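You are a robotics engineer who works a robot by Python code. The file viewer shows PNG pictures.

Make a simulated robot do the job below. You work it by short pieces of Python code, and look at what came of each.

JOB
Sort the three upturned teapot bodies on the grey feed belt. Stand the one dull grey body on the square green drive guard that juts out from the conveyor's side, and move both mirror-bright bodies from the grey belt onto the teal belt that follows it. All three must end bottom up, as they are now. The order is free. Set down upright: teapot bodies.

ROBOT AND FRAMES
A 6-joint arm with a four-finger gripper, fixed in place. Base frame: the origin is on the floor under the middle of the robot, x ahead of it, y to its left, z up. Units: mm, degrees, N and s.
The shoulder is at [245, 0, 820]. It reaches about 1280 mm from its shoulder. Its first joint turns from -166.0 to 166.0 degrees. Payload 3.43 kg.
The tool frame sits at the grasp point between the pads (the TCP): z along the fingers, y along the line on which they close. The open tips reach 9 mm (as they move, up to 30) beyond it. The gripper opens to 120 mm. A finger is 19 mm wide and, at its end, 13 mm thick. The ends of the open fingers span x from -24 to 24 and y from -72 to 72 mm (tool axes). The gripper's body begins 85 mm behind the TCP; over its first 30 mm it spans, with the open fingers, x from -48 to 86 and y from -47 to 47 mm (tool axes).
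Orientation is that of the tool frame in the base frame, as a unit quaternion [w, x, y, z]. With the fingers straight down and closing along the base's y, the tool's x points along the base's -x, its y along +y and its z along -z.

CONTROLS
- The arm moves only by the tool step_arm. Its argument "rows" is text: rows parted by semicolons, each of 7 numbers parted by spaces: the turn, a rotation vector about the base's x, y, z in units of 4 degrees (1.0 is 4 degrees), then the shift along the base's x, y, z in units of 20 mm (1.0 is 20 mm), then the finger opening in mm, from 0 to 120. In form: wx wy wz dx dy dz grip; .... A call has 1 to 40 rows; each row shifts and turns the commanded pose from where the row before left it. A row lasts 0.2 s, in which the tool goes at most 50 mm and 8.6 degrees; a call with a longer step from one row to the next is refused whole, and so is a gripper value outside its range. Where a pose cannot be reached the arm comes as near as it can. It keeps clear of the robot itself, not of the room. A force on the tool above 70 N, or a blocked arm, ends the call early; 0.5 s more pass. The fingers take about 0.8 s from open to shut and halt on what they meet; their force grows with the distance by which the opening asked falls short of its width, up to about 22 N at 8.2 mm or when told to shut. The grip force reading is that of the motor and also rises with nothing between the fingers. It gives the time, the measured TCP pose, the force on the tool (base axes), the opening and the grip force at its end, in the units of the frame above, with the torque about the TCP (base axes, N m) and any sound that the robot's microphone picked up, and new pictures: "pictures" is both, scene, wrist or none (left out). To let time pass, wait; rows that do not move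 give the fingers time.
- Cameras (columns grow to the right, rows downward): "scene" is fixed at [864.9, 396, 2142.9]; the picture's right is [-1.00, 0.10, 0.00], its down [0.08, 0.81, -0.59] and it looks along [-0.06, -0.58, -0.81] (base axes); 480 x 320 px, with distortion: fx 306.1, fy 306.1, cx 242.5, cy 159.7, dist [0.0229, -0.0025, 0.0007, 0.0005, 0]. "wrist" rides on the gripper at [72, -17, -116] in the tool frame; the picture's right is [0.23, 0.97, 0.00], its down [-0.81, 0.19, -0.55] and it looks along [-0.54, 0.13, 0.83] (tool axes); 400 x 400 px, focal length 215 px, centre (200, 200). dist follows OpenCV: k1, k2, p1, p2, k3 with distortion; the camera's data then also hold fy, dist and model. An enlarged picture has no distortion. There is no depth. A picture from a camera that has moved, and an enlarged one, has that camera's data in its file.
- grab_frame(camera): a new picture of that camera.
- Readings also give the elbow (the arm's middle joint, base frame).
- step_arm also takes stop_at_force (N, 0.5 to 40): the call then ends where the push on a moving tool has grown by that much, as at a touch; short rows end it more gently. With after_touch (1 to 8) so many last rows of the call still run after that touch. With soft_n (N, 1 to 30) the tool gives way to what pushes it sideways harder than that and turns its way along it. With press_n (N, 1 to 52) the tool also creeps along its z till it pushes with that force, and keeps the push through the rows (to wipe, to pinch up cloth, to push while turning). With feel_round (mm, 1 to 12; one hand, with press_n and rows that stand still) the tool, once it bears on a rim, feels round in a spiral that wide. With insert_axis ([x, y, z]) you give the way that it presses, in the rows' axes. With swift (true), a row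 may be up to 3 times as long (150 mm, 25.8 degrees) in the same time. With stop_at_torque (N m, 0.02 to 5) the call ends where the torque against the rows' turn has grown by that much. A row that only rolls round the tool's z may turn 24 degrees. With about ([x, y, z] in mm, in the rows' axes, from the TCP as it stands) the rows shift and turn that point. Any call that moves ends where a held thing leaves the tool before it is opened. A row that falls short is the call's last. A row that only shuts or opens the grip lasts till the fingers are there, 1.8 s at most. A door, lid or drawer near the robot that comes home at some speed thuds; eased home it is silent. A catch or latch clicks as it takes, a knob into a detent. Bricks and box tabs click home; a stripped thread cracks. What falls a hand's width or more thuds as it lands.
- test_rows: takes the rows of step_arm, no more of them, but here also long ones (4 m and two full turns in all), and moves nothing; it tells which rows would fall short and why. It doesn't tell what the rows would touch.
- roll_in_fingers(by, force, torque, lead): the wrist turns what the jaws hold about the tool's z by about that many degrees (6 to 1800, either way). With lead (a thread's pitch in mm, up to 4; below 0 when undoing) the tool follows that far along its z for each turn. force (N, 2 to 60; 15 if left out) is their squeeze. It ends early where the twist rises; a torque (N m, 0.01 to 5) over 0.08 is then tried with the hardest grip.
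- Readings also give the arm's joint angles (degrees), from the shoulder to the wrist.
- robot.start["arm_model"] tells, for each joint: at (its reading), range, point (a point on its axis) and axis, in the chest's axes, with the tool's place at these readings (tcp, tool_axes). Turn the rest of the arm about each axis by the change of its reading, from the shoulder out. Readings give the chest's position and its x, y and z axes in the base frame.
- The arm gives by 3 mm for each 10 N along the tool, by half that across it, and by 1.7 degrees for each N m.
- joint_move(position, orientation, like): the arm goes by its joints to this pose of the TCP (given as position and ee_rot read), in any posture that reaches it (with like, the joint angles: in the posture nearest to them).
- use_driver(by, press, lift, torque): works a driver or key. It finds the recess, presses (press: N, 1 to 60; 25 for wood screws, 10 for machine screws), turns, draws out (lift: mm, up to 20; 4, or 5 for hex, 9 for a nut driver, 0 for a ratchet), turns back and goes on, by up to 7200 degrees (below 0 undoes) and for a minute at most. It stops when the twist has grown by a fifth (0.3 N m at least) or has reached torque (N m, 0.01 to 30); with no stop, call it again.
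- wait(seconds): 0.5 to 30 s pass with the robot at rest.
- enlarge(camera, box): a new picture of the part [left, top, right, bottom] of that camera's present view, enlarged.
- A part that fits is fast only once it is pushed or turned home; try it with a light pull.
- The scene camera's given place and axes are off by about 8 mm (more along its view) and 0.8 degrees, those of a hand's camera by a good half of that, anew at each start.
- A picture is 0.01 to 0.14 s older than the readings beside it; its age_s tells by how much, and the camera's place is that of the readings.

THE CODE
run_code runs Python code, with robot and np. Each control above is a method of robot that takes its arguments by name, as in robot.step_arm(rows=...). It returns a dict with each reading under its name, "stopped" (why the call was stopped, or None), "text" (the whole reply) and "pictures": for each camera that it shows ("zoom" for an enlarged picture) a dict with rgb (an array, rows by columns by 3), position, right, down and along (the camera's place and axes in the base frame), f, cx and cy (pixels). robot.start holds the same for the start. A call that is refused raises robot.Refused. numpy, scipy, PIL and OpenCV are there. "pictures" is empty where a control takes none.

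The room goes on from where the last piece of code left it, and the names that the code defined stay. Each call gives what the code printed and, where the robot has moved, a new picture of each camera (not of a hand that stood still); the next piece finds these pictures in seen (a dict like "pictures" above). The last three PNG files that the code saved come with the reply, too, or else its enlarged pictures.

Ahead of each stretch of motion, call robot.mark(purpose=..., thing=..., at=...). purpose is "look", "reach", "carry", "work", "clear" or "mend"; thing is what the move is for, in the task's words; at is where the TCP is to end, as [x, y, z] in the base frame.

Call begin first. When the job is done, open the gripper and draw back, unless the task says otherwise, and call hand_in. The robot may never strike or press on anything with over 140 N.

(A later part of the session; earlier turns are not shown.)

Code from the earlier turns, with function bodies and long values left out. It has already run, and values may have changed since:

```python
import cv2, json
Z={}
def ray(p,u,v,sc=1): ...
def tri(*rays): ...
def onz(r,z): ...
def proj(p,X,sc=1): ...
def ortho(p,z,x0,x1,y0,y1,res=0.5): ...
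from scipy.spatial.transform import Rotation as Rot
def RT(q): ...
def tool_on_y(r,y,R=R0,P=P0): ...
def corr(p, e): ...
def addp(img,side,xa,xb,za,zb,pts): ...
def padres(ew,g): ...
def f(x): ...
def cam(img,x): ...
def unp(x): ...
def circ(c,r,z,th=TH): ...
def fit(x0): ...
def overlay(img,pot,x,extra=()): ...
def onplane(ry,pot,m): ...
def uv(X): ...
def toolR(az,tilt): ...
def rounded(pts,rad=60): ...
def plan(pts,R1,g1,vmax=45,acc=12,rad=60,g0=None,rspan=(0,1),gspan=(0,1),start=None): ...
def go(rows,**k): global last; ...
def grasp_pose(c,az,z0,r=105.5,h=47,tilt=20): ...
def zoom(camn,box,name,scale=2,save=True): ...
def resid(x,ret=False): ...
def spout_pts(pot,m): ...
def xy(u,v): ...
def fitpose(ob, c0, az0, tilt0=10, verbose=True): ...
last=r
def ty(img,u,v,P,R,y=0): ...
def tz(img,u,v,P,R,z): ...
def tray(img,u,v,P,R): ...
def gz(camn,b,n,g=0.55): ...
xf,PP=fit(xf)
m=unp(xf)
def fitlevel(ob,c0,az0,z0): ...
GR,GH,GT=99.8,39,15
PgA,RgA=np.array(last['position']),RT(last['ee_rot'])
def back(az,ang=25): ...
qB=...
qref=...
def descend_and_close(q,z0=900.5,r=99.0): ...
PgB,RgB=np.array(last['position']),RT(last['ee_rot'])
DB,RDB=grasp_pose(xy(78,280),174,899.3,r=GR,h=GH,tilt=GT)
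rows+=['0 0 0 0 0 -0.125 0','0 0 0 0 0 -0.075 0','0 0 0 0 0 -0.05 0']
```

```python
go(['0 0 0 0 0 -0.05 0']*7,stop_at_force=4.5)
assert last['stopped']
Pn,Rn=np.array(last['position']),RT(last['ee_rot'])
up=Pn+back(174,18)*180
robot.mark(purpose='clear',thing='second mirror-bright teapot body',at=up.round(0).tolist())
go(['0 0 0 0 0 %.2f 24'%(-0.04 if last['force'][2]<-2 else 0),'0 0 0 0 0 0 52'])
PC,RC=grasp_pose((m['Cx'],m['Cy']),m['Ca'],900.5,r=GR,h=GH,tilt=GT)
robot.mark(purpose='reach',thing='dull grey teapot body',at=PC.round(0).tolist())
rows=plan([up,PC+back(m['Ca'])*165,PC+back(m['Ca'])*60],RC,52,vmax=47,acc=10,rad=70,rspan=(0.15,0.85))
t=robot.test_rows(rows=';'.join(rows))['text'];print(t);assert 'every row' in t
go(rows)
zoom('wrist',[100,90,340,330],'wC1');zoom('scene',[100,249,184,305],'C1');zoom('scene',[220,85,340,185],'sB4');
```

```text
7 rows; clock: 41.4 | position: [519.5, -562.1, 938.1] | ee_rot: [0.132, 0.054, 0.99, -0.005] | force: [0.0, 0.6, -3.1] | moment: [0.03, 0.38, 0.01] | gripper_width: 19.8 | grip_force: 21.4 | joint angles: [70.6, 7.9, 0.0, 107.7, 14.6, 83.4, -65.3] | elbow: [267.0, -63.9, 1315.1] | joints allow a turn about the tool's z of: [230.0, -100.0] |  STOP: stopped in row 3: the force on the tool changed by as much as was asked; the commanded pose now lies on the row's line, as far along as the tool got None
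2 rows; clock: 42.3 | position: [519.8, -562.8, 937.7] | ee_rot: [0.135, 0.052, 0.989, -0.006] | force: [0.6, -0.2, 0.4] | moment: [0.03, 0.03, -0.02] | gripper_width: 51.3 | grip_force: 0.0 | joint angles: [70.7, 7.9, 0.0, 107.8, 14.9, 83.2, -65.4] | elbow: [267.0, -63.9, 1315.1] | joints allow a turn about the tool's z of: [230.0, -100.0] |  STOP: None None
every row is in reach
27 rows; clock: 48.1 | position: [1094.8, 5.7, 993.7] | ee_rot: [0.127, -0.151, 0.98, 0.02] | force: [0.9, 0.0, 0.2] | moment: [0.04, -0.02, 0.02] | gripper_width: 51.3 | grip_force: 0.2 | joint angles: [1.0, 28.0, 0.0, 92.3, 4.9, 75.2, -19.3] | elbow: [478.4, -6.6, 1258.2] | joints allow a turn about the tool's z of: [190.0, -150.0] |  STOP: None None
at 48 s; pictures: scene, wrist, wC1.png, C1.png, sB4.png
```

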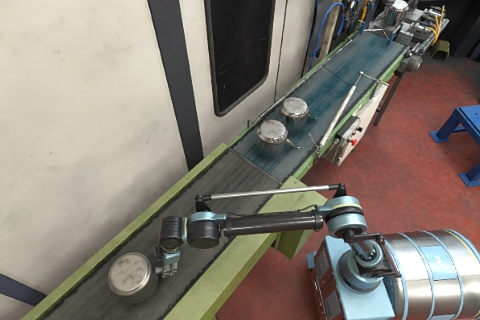

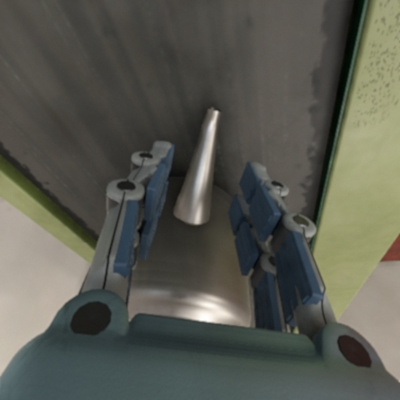

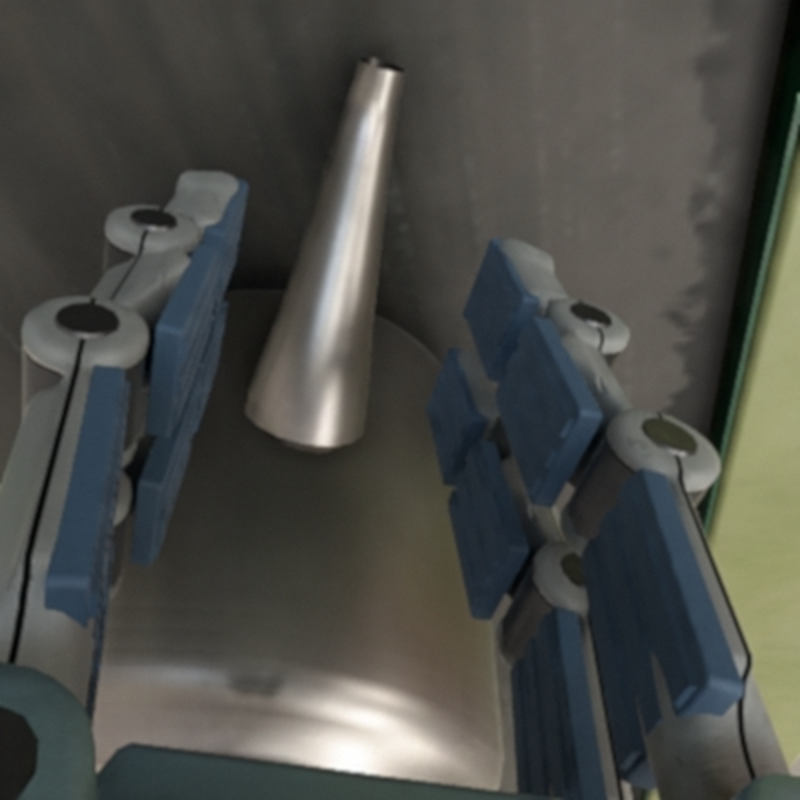

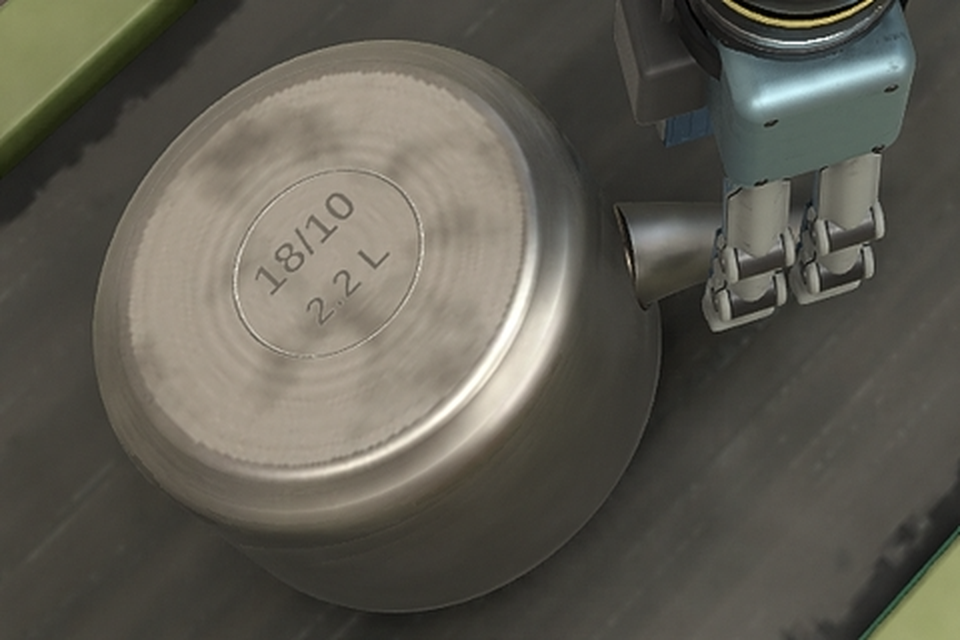

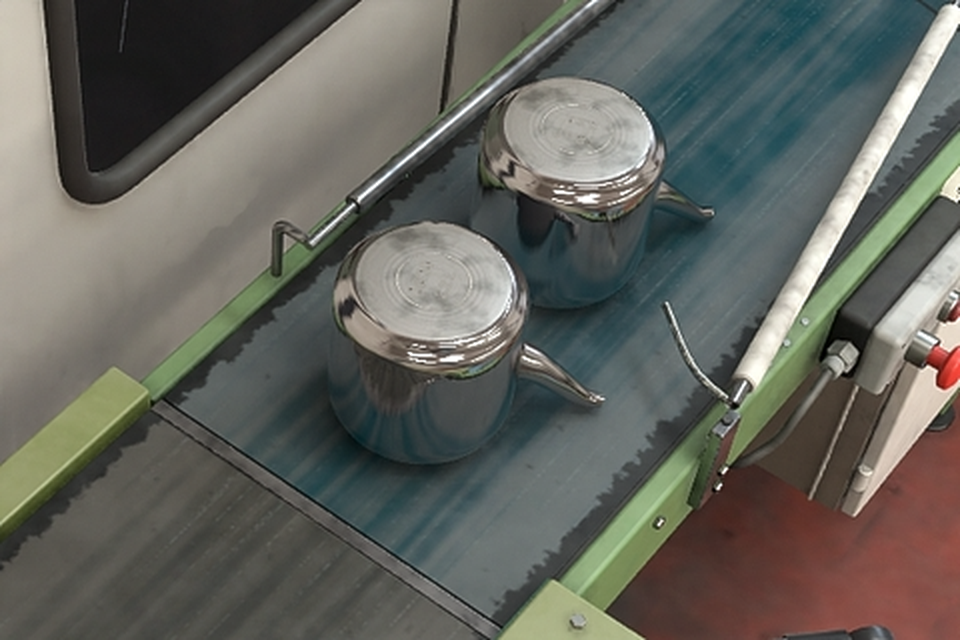

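```python
for z0 in (899.5,900.5):
    qC=fitlevel({'C1':dict(ring=[(233,278),(340,169),(424,243),(315,358)]),'C':dict(tip=[(876,212)]),'wC1':dict(tip=[(381,64)],rim=[(255,289),(410,335)],rootside=[(246,408),(364,432)]),'wC6':dict(tip=[(266,177)])},[1214,43],198,z0)
print(tri(ray(cam('C',xf),876,212,2),ray(cam('wC1',xf),381,64,2),ray(cam('wC6',xf),266,177,2)))
print(tri(ray(cam('B',xf),828,382,2),ray(cam('wB1',xf),376,4,2),ray(cam('wB6',xf),559,96,2)))
```

```text
level fit [1214.02   43.58  198.03] res [ 0.8  0.1 -0.8 -0.2  0.1  1.   0.4  0.5 -0.3 -0.2  1.1  0.6 -0.3  0.1
 -0.7  1.7  0.2]
level fit [1213.47   43.67  198.19] res [ 1.  -0.1 -1.1  0.  -0.4  1.4  0.5  0.4 -0.2 -0.1  1.8  0.8 -0.2 -0.2
 -0.1  0.2  0.1]
(array([1073.8 ,   -2.04,  910.35]), [0.6355618000455288, 0.767880089406875, 0.37966613064242666])
(array([ 765.68, -233.11,  910.04]), [1.110787218046262, 0.44563032080475373, 0.7403820381019632])
at 48 s; pictures: none, as the robot has not moved
```

```python
qC=np.array([1214.0,43.6,198.1])
PC,RC=descend_and_close(qC,z0=900.3,r=98.7)
PgC,RgC=np.array(last['position']),RT(last['ee_rot'])
zoom('wrist',[100,90,340,330],'wC2');zoom('scene',[100,245,190,305],'C2');
```

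```text
7 rows; clock: 50.2 | position: [1120.7, 11.4, 938.6] | ee_rot: [0.13, -0.157, 0.979, 0.019] | force: [0.3, 0.4, -0.6] | moment: [-0.02, 0.0, -0.01] | gripper_width: 45.6 | grip_force: 0.0 | joint angles: [0.5, 31.5, 0.0, 97.5, 4.9, 74.8, -19.3] | elbow: [505.6, -1.2, 1242.6] | joints allow a turn about the tool's z of: [190.0, -150.0] |  STOP: None None
left [-0.52  1.54  0.7 ]
4 rows; clock: 51.4 | position: [1119.3, 14.1, 939.0] | ee_rot: [0.129, -0.156, 0.979, 0.019] | force: [-0.6, 0.1, 0.5] | mean force: [-0.58, -0.28, -0.17] | moment: [-0.01, 0.05, -0.01] | gripper_width: 20.3 | grip_force: 22.7 | joint angles: [0.4, 31.5, 0.0, 97.4, 4.8, 74.9, -19.1] | elbow: [505.6, -1.2, 1242.6] | joints allow a turn about the tool's z of: [190.0, -150.0] |  STOP: None None
error [-0.88  1.16 -0.3 ]
at 51 s; pictures: scene, wrist, wC2.png, C2.png
```

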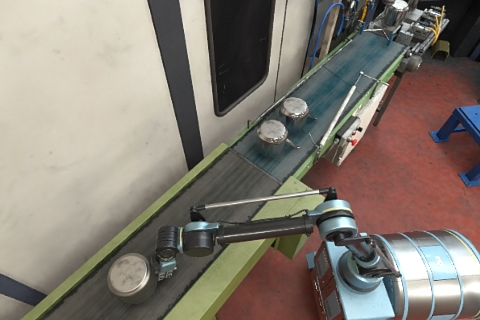

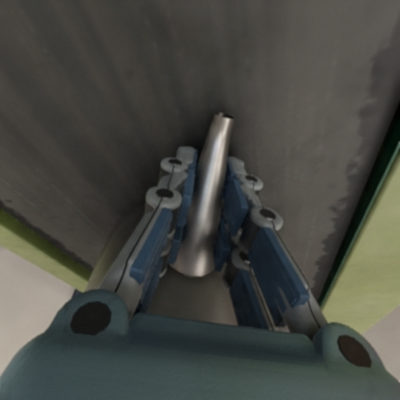

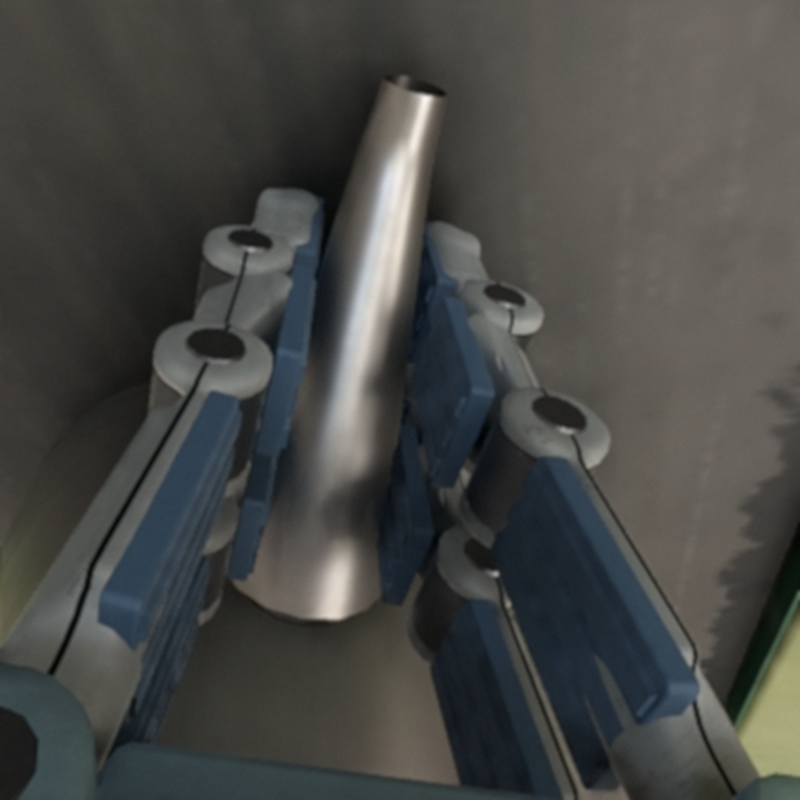

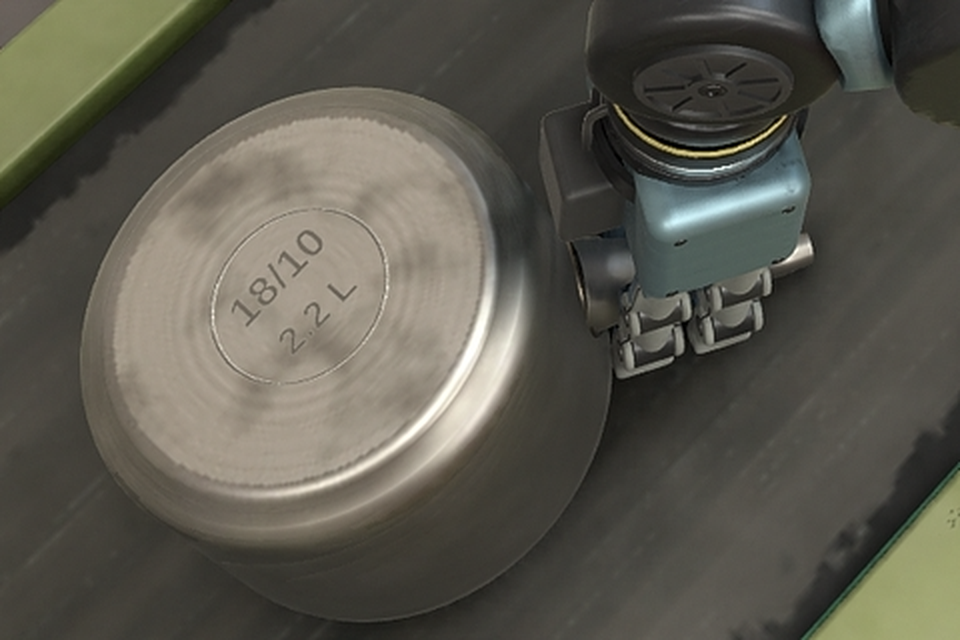

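```python
DC,RDC=grasp_pose(xy(-100,-22),195,912.3,r=GR,h=GH,tilt=GT)
robot.mark(purpose='carry',thing='dull grey teapot body',at=DC.round(0).tolist())
dirn=(DC-PgC);dirn[2]=0;dirn/=np.linalg.norm(dirn)
go(['0 0 0 0 0 0.1 0']+plan([PgC+[0,0,30],PgC+dirn*15+[0,0,45]],RgC,0,vmax=14,acc=5,rad=15,start=(PgC+[0,0,2],RgC)))
zoom('wrist',[100,90,340,330],'wC3')
g=lambda n: cv2.cvtColor(Z[n]['rgb'],cv2.COLOR_RGB2GRAY)
res=cv2.matchTemplate(g('wC3')[260:340,110:210],g('wC2')[285:320,130:190],cv2.TM_CCOEFF_NORMED);_,sc_,_,loc=cv2.minMaxLoc(res)
shift=np.array(loc)-[20,25];print('root shift px',shift,sc_)
assert np.abs(shift).max()<=4 and last['force'][2]<-2.8
rows=plan([DC+[0,0,48],DC+[0,0,5]],RDC,0,vmax=34,acc=6,rad=45,rspan=(0.05,0.85))+['0 0 0 0 0 -0.1 0']
t=robot.test_rows(rows=';'.join(rows))['text'];print(DC,t);assert 'every row' in t
go(rows)
zoom('wrist',[100,90,340,330],'wC4');zoom('scene',[255,145,375,245],'sC4');
```

```text
7 rows; clock: 53.1 | position: [1106.5, 8.3, 984.8] | ee_rot: [0.129, -0.156, 0.979, 0.021] | force: [-1.4, 0.1, -3.6] | moment: [-0.1, 0.32, -0.04] | gripper_width: 20.3 | grip_force: 21.8 | joint angles: [0.8, 29.3, 0.0, 92.7, 4.9, 75.1, -19.6] | elbow: [486.8, -4.5, 1256.7] | joints allow a turn about the tool's z of: [190.0, -150.0] |  STOP: None None
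root shift px [0 0] 0.9963390231132507
[ 433.5  -259.42  951.3 ] every row is in reach
29 rows; clock: 59.9 | position: [431.0, -259.9, 954.8] | ee_rot: [0.128, -0.131, 0.983, 0.02] | force: [-0.6, -0.1, -4.1] | moment: [-0.08, 0.34, 0.02] | gripper_width: 20.3 | grip_force: 22.3 | joint angles: [68.0, -28.7, 0.0, 98.1, 15.6, 88.3, -83.4] | elbow: [155.5, 220.7, 1255.8] | joints allow a turn about the tool's z of: [250.0, -90.0] |  STOP: None None
at 60 s; pictures: scene, wrist, wC3.png, wC4.png, sC4.png
```

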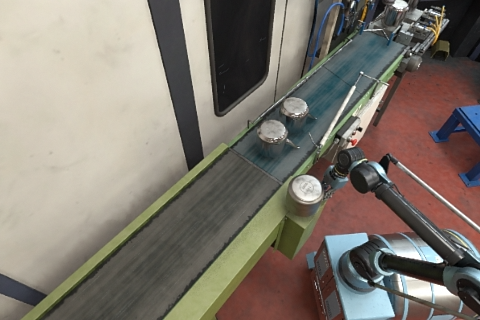

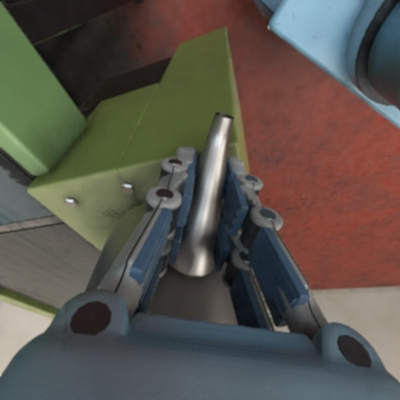

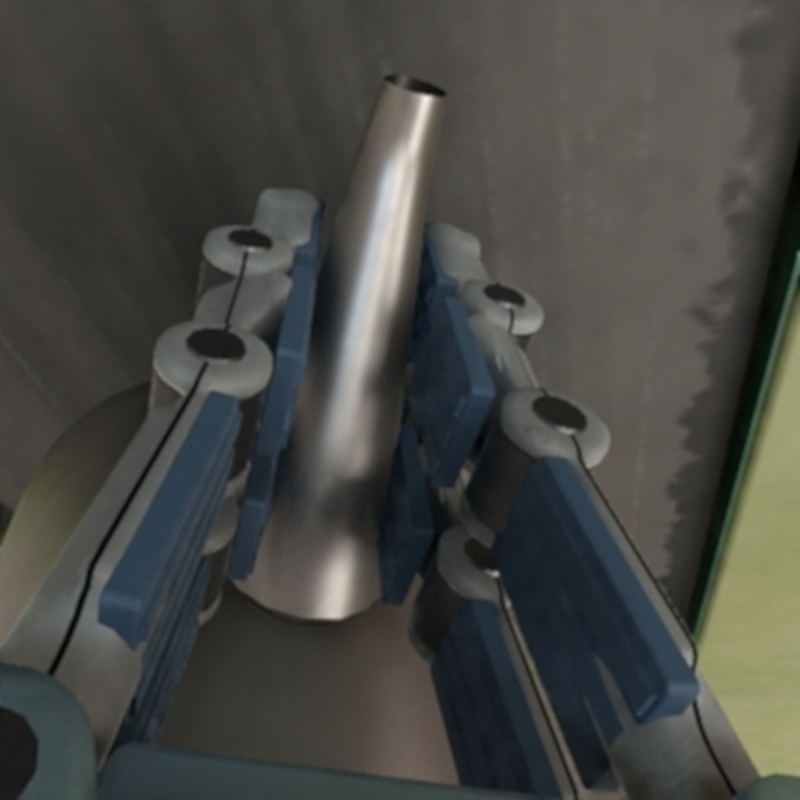

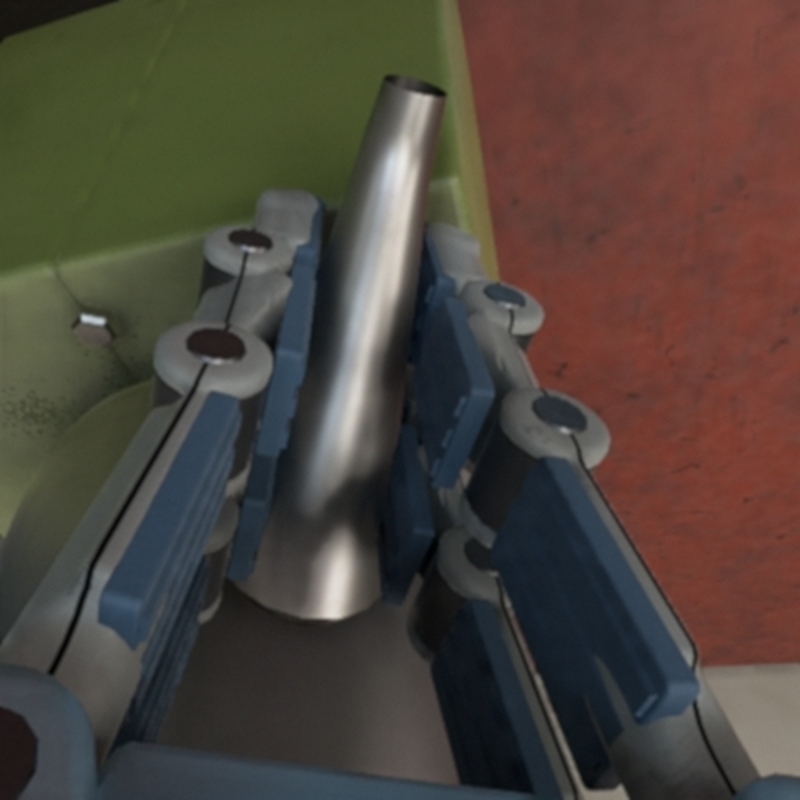

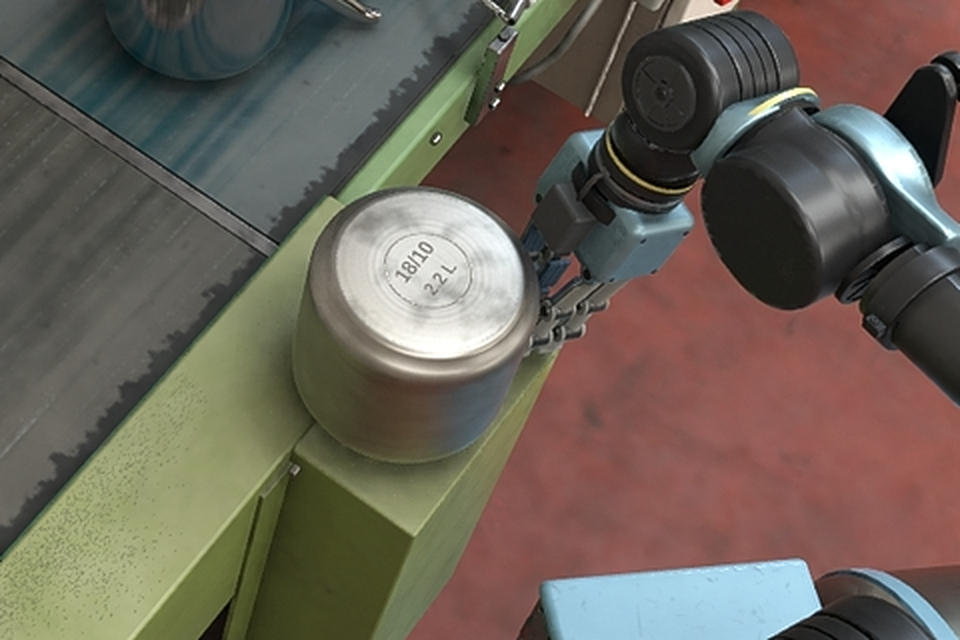

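```python
print('centre uv',uv(onz(ray(cam('sC4',xf),428,269,2),915.8+m['H'])))
for n,a,b in(('bolt',('sG',791,232,3),(94,330)),('corner',('sG',983,328,3),(456,180))):
    X,e=tri(ray(cam(a[0],xf),*a[1:]),ray(cam('wC4',xf),*b,2));print(n,X,uv(X),e)
go(['0 0 0 0 0 -0.06 0']*10,stop_at_force=4.5)
```

```text
centre uv [-102.94  -21.41]
bolt [ 486.77 -305.27  919.46] [-18.73  -2.17] [0.302362347777748, 0.30236234777759463]
corner [ 405.76 -248.69  914.38] [ -1.88 -99.53] [0.21495198186792883, 0.21495198186791833]
10 rows; clock: 61.3 | position: [433.1, -257.0, 953.6] | ee_rot: [0.133, -0.13, 0.982, 0.017] | force: [0.3, 0.0, -2.4] | moment: [-0.05, 0.27, 0.04] | gripper_width: 20.3 | grip_force: 21.8 | joint angles: [68.2, -29.1, 0.0, 98.2, 16.0, 87.8, -83.7] | elbow: [156.1, 221.4, 1255.2] | joints allow a turn about the tool's z of: [250.0, -90.0] |  STOP: stopped in row 5: the force on the tool changed by as much as was asked; the commanded pose now lies on the row's line, as far along as the tool got None
at 61 s; pictures: scene, wrist
```

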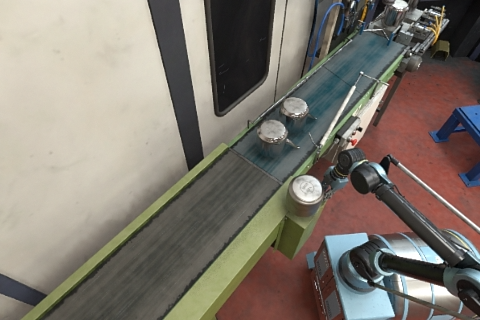

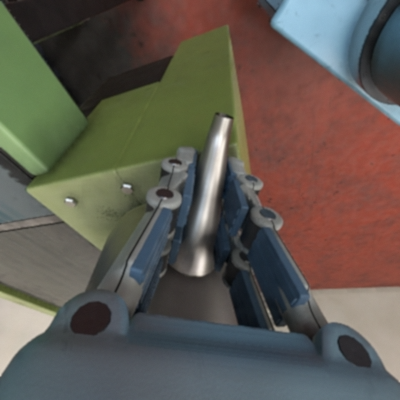

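```python
Pn,Rn=np.array(last['position']),RT(last['ee_rot'])
up=Pn+back(195,22)*170
robot.mark(purpose='clear',thing='dull grey teapot body',at=up.round(0).tolist())
go(['0 0 0 0 0 -0.04 24','0 0 0 0 0 0 52'])
rows=plan([up],Rn,120,g0=52,vmax=35,acc=9,gspan=(0.4,1))
t=robot.test_rows(rows=';'.join(rows))['text'];print(t);assert 'every row' in t
go(rows)
zoom('scene',[260,160,350,230],'sEndC');zoom('scene',[220,85,340,185],'sEndAB');
```

```text
2 rows; clock: 62.4 | position: [431.7, -258.8, 953.0] | ee_rot: [0.127, -0.132, 0.983, 0.017] | force: [-0.1, 0.4, -0.1] | moment: [0.0, 0.01, -0.04] | gripper_width: 51.8 | grip_force: 0.1 | joint angles: [67.7, -28.8, 0.0, 98.3, 15.4, 87.9, -83.2] | elbow: [156.2, 223.0, 1256.9] | joints allow a turn about the tool's z of: [250.0, -90.0] |  STOP: None None
every row is in reach
9 rows; clock: 64.7 | position: [372.5, -273.8, 1111.0] | ee_rot: [0.133, -0.128, 0.983, 0.017] | force: [-0.3, -0.3, -0.1] | moment: [-0.01, 0.02, 0.02] | gripper_width: 120.0 | grip_force: 0.1 | joint angles: [80.7, -28.5, 0.0, 77.9, 16.1, 91.3, -95.4] | elbow: [208.6, 233.4, 1256.5] | joints allow a turn about the tool's z of: [260.0, -80.0] |  STOP: None None
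at 65 s; pictures: scene, wrist, sEndC.png, sEndAB.png
```

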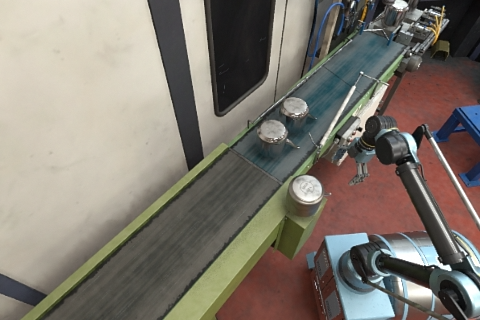

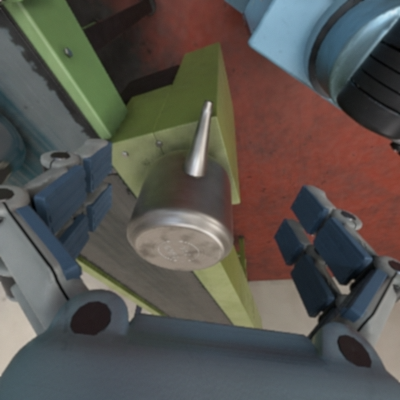

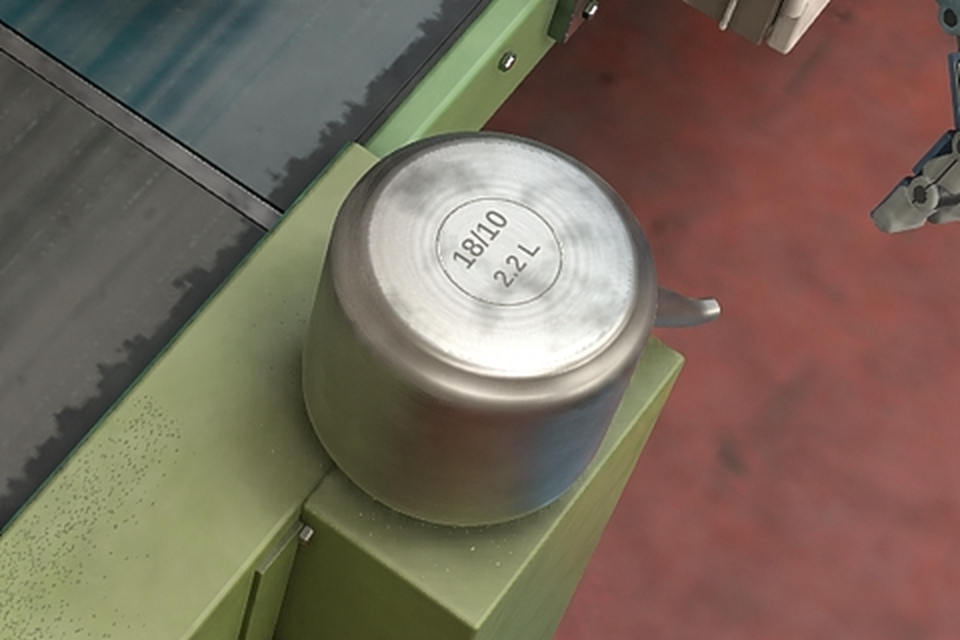

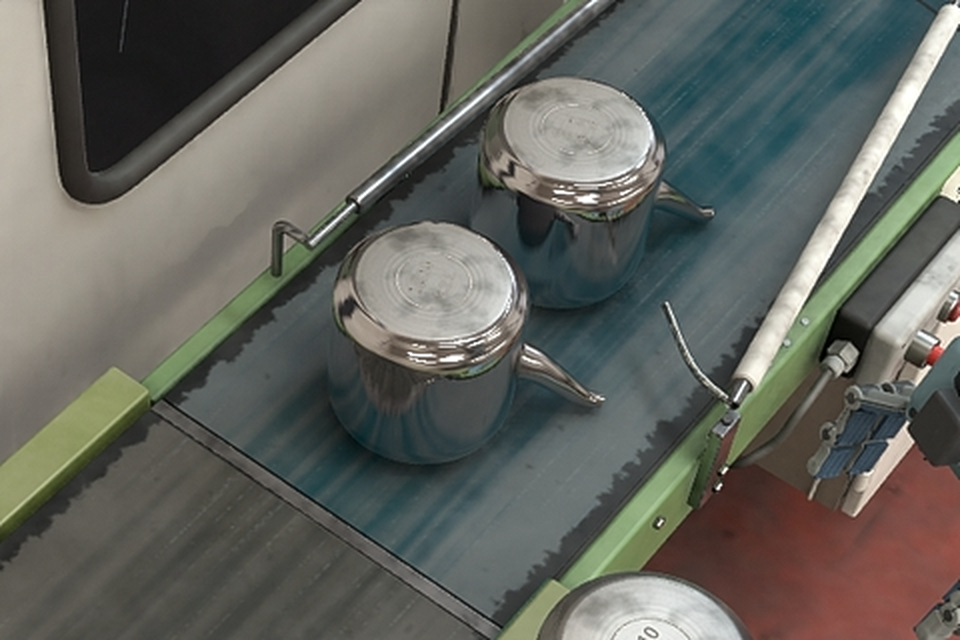

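Request:
hand_in()

```text
Handed in.
```

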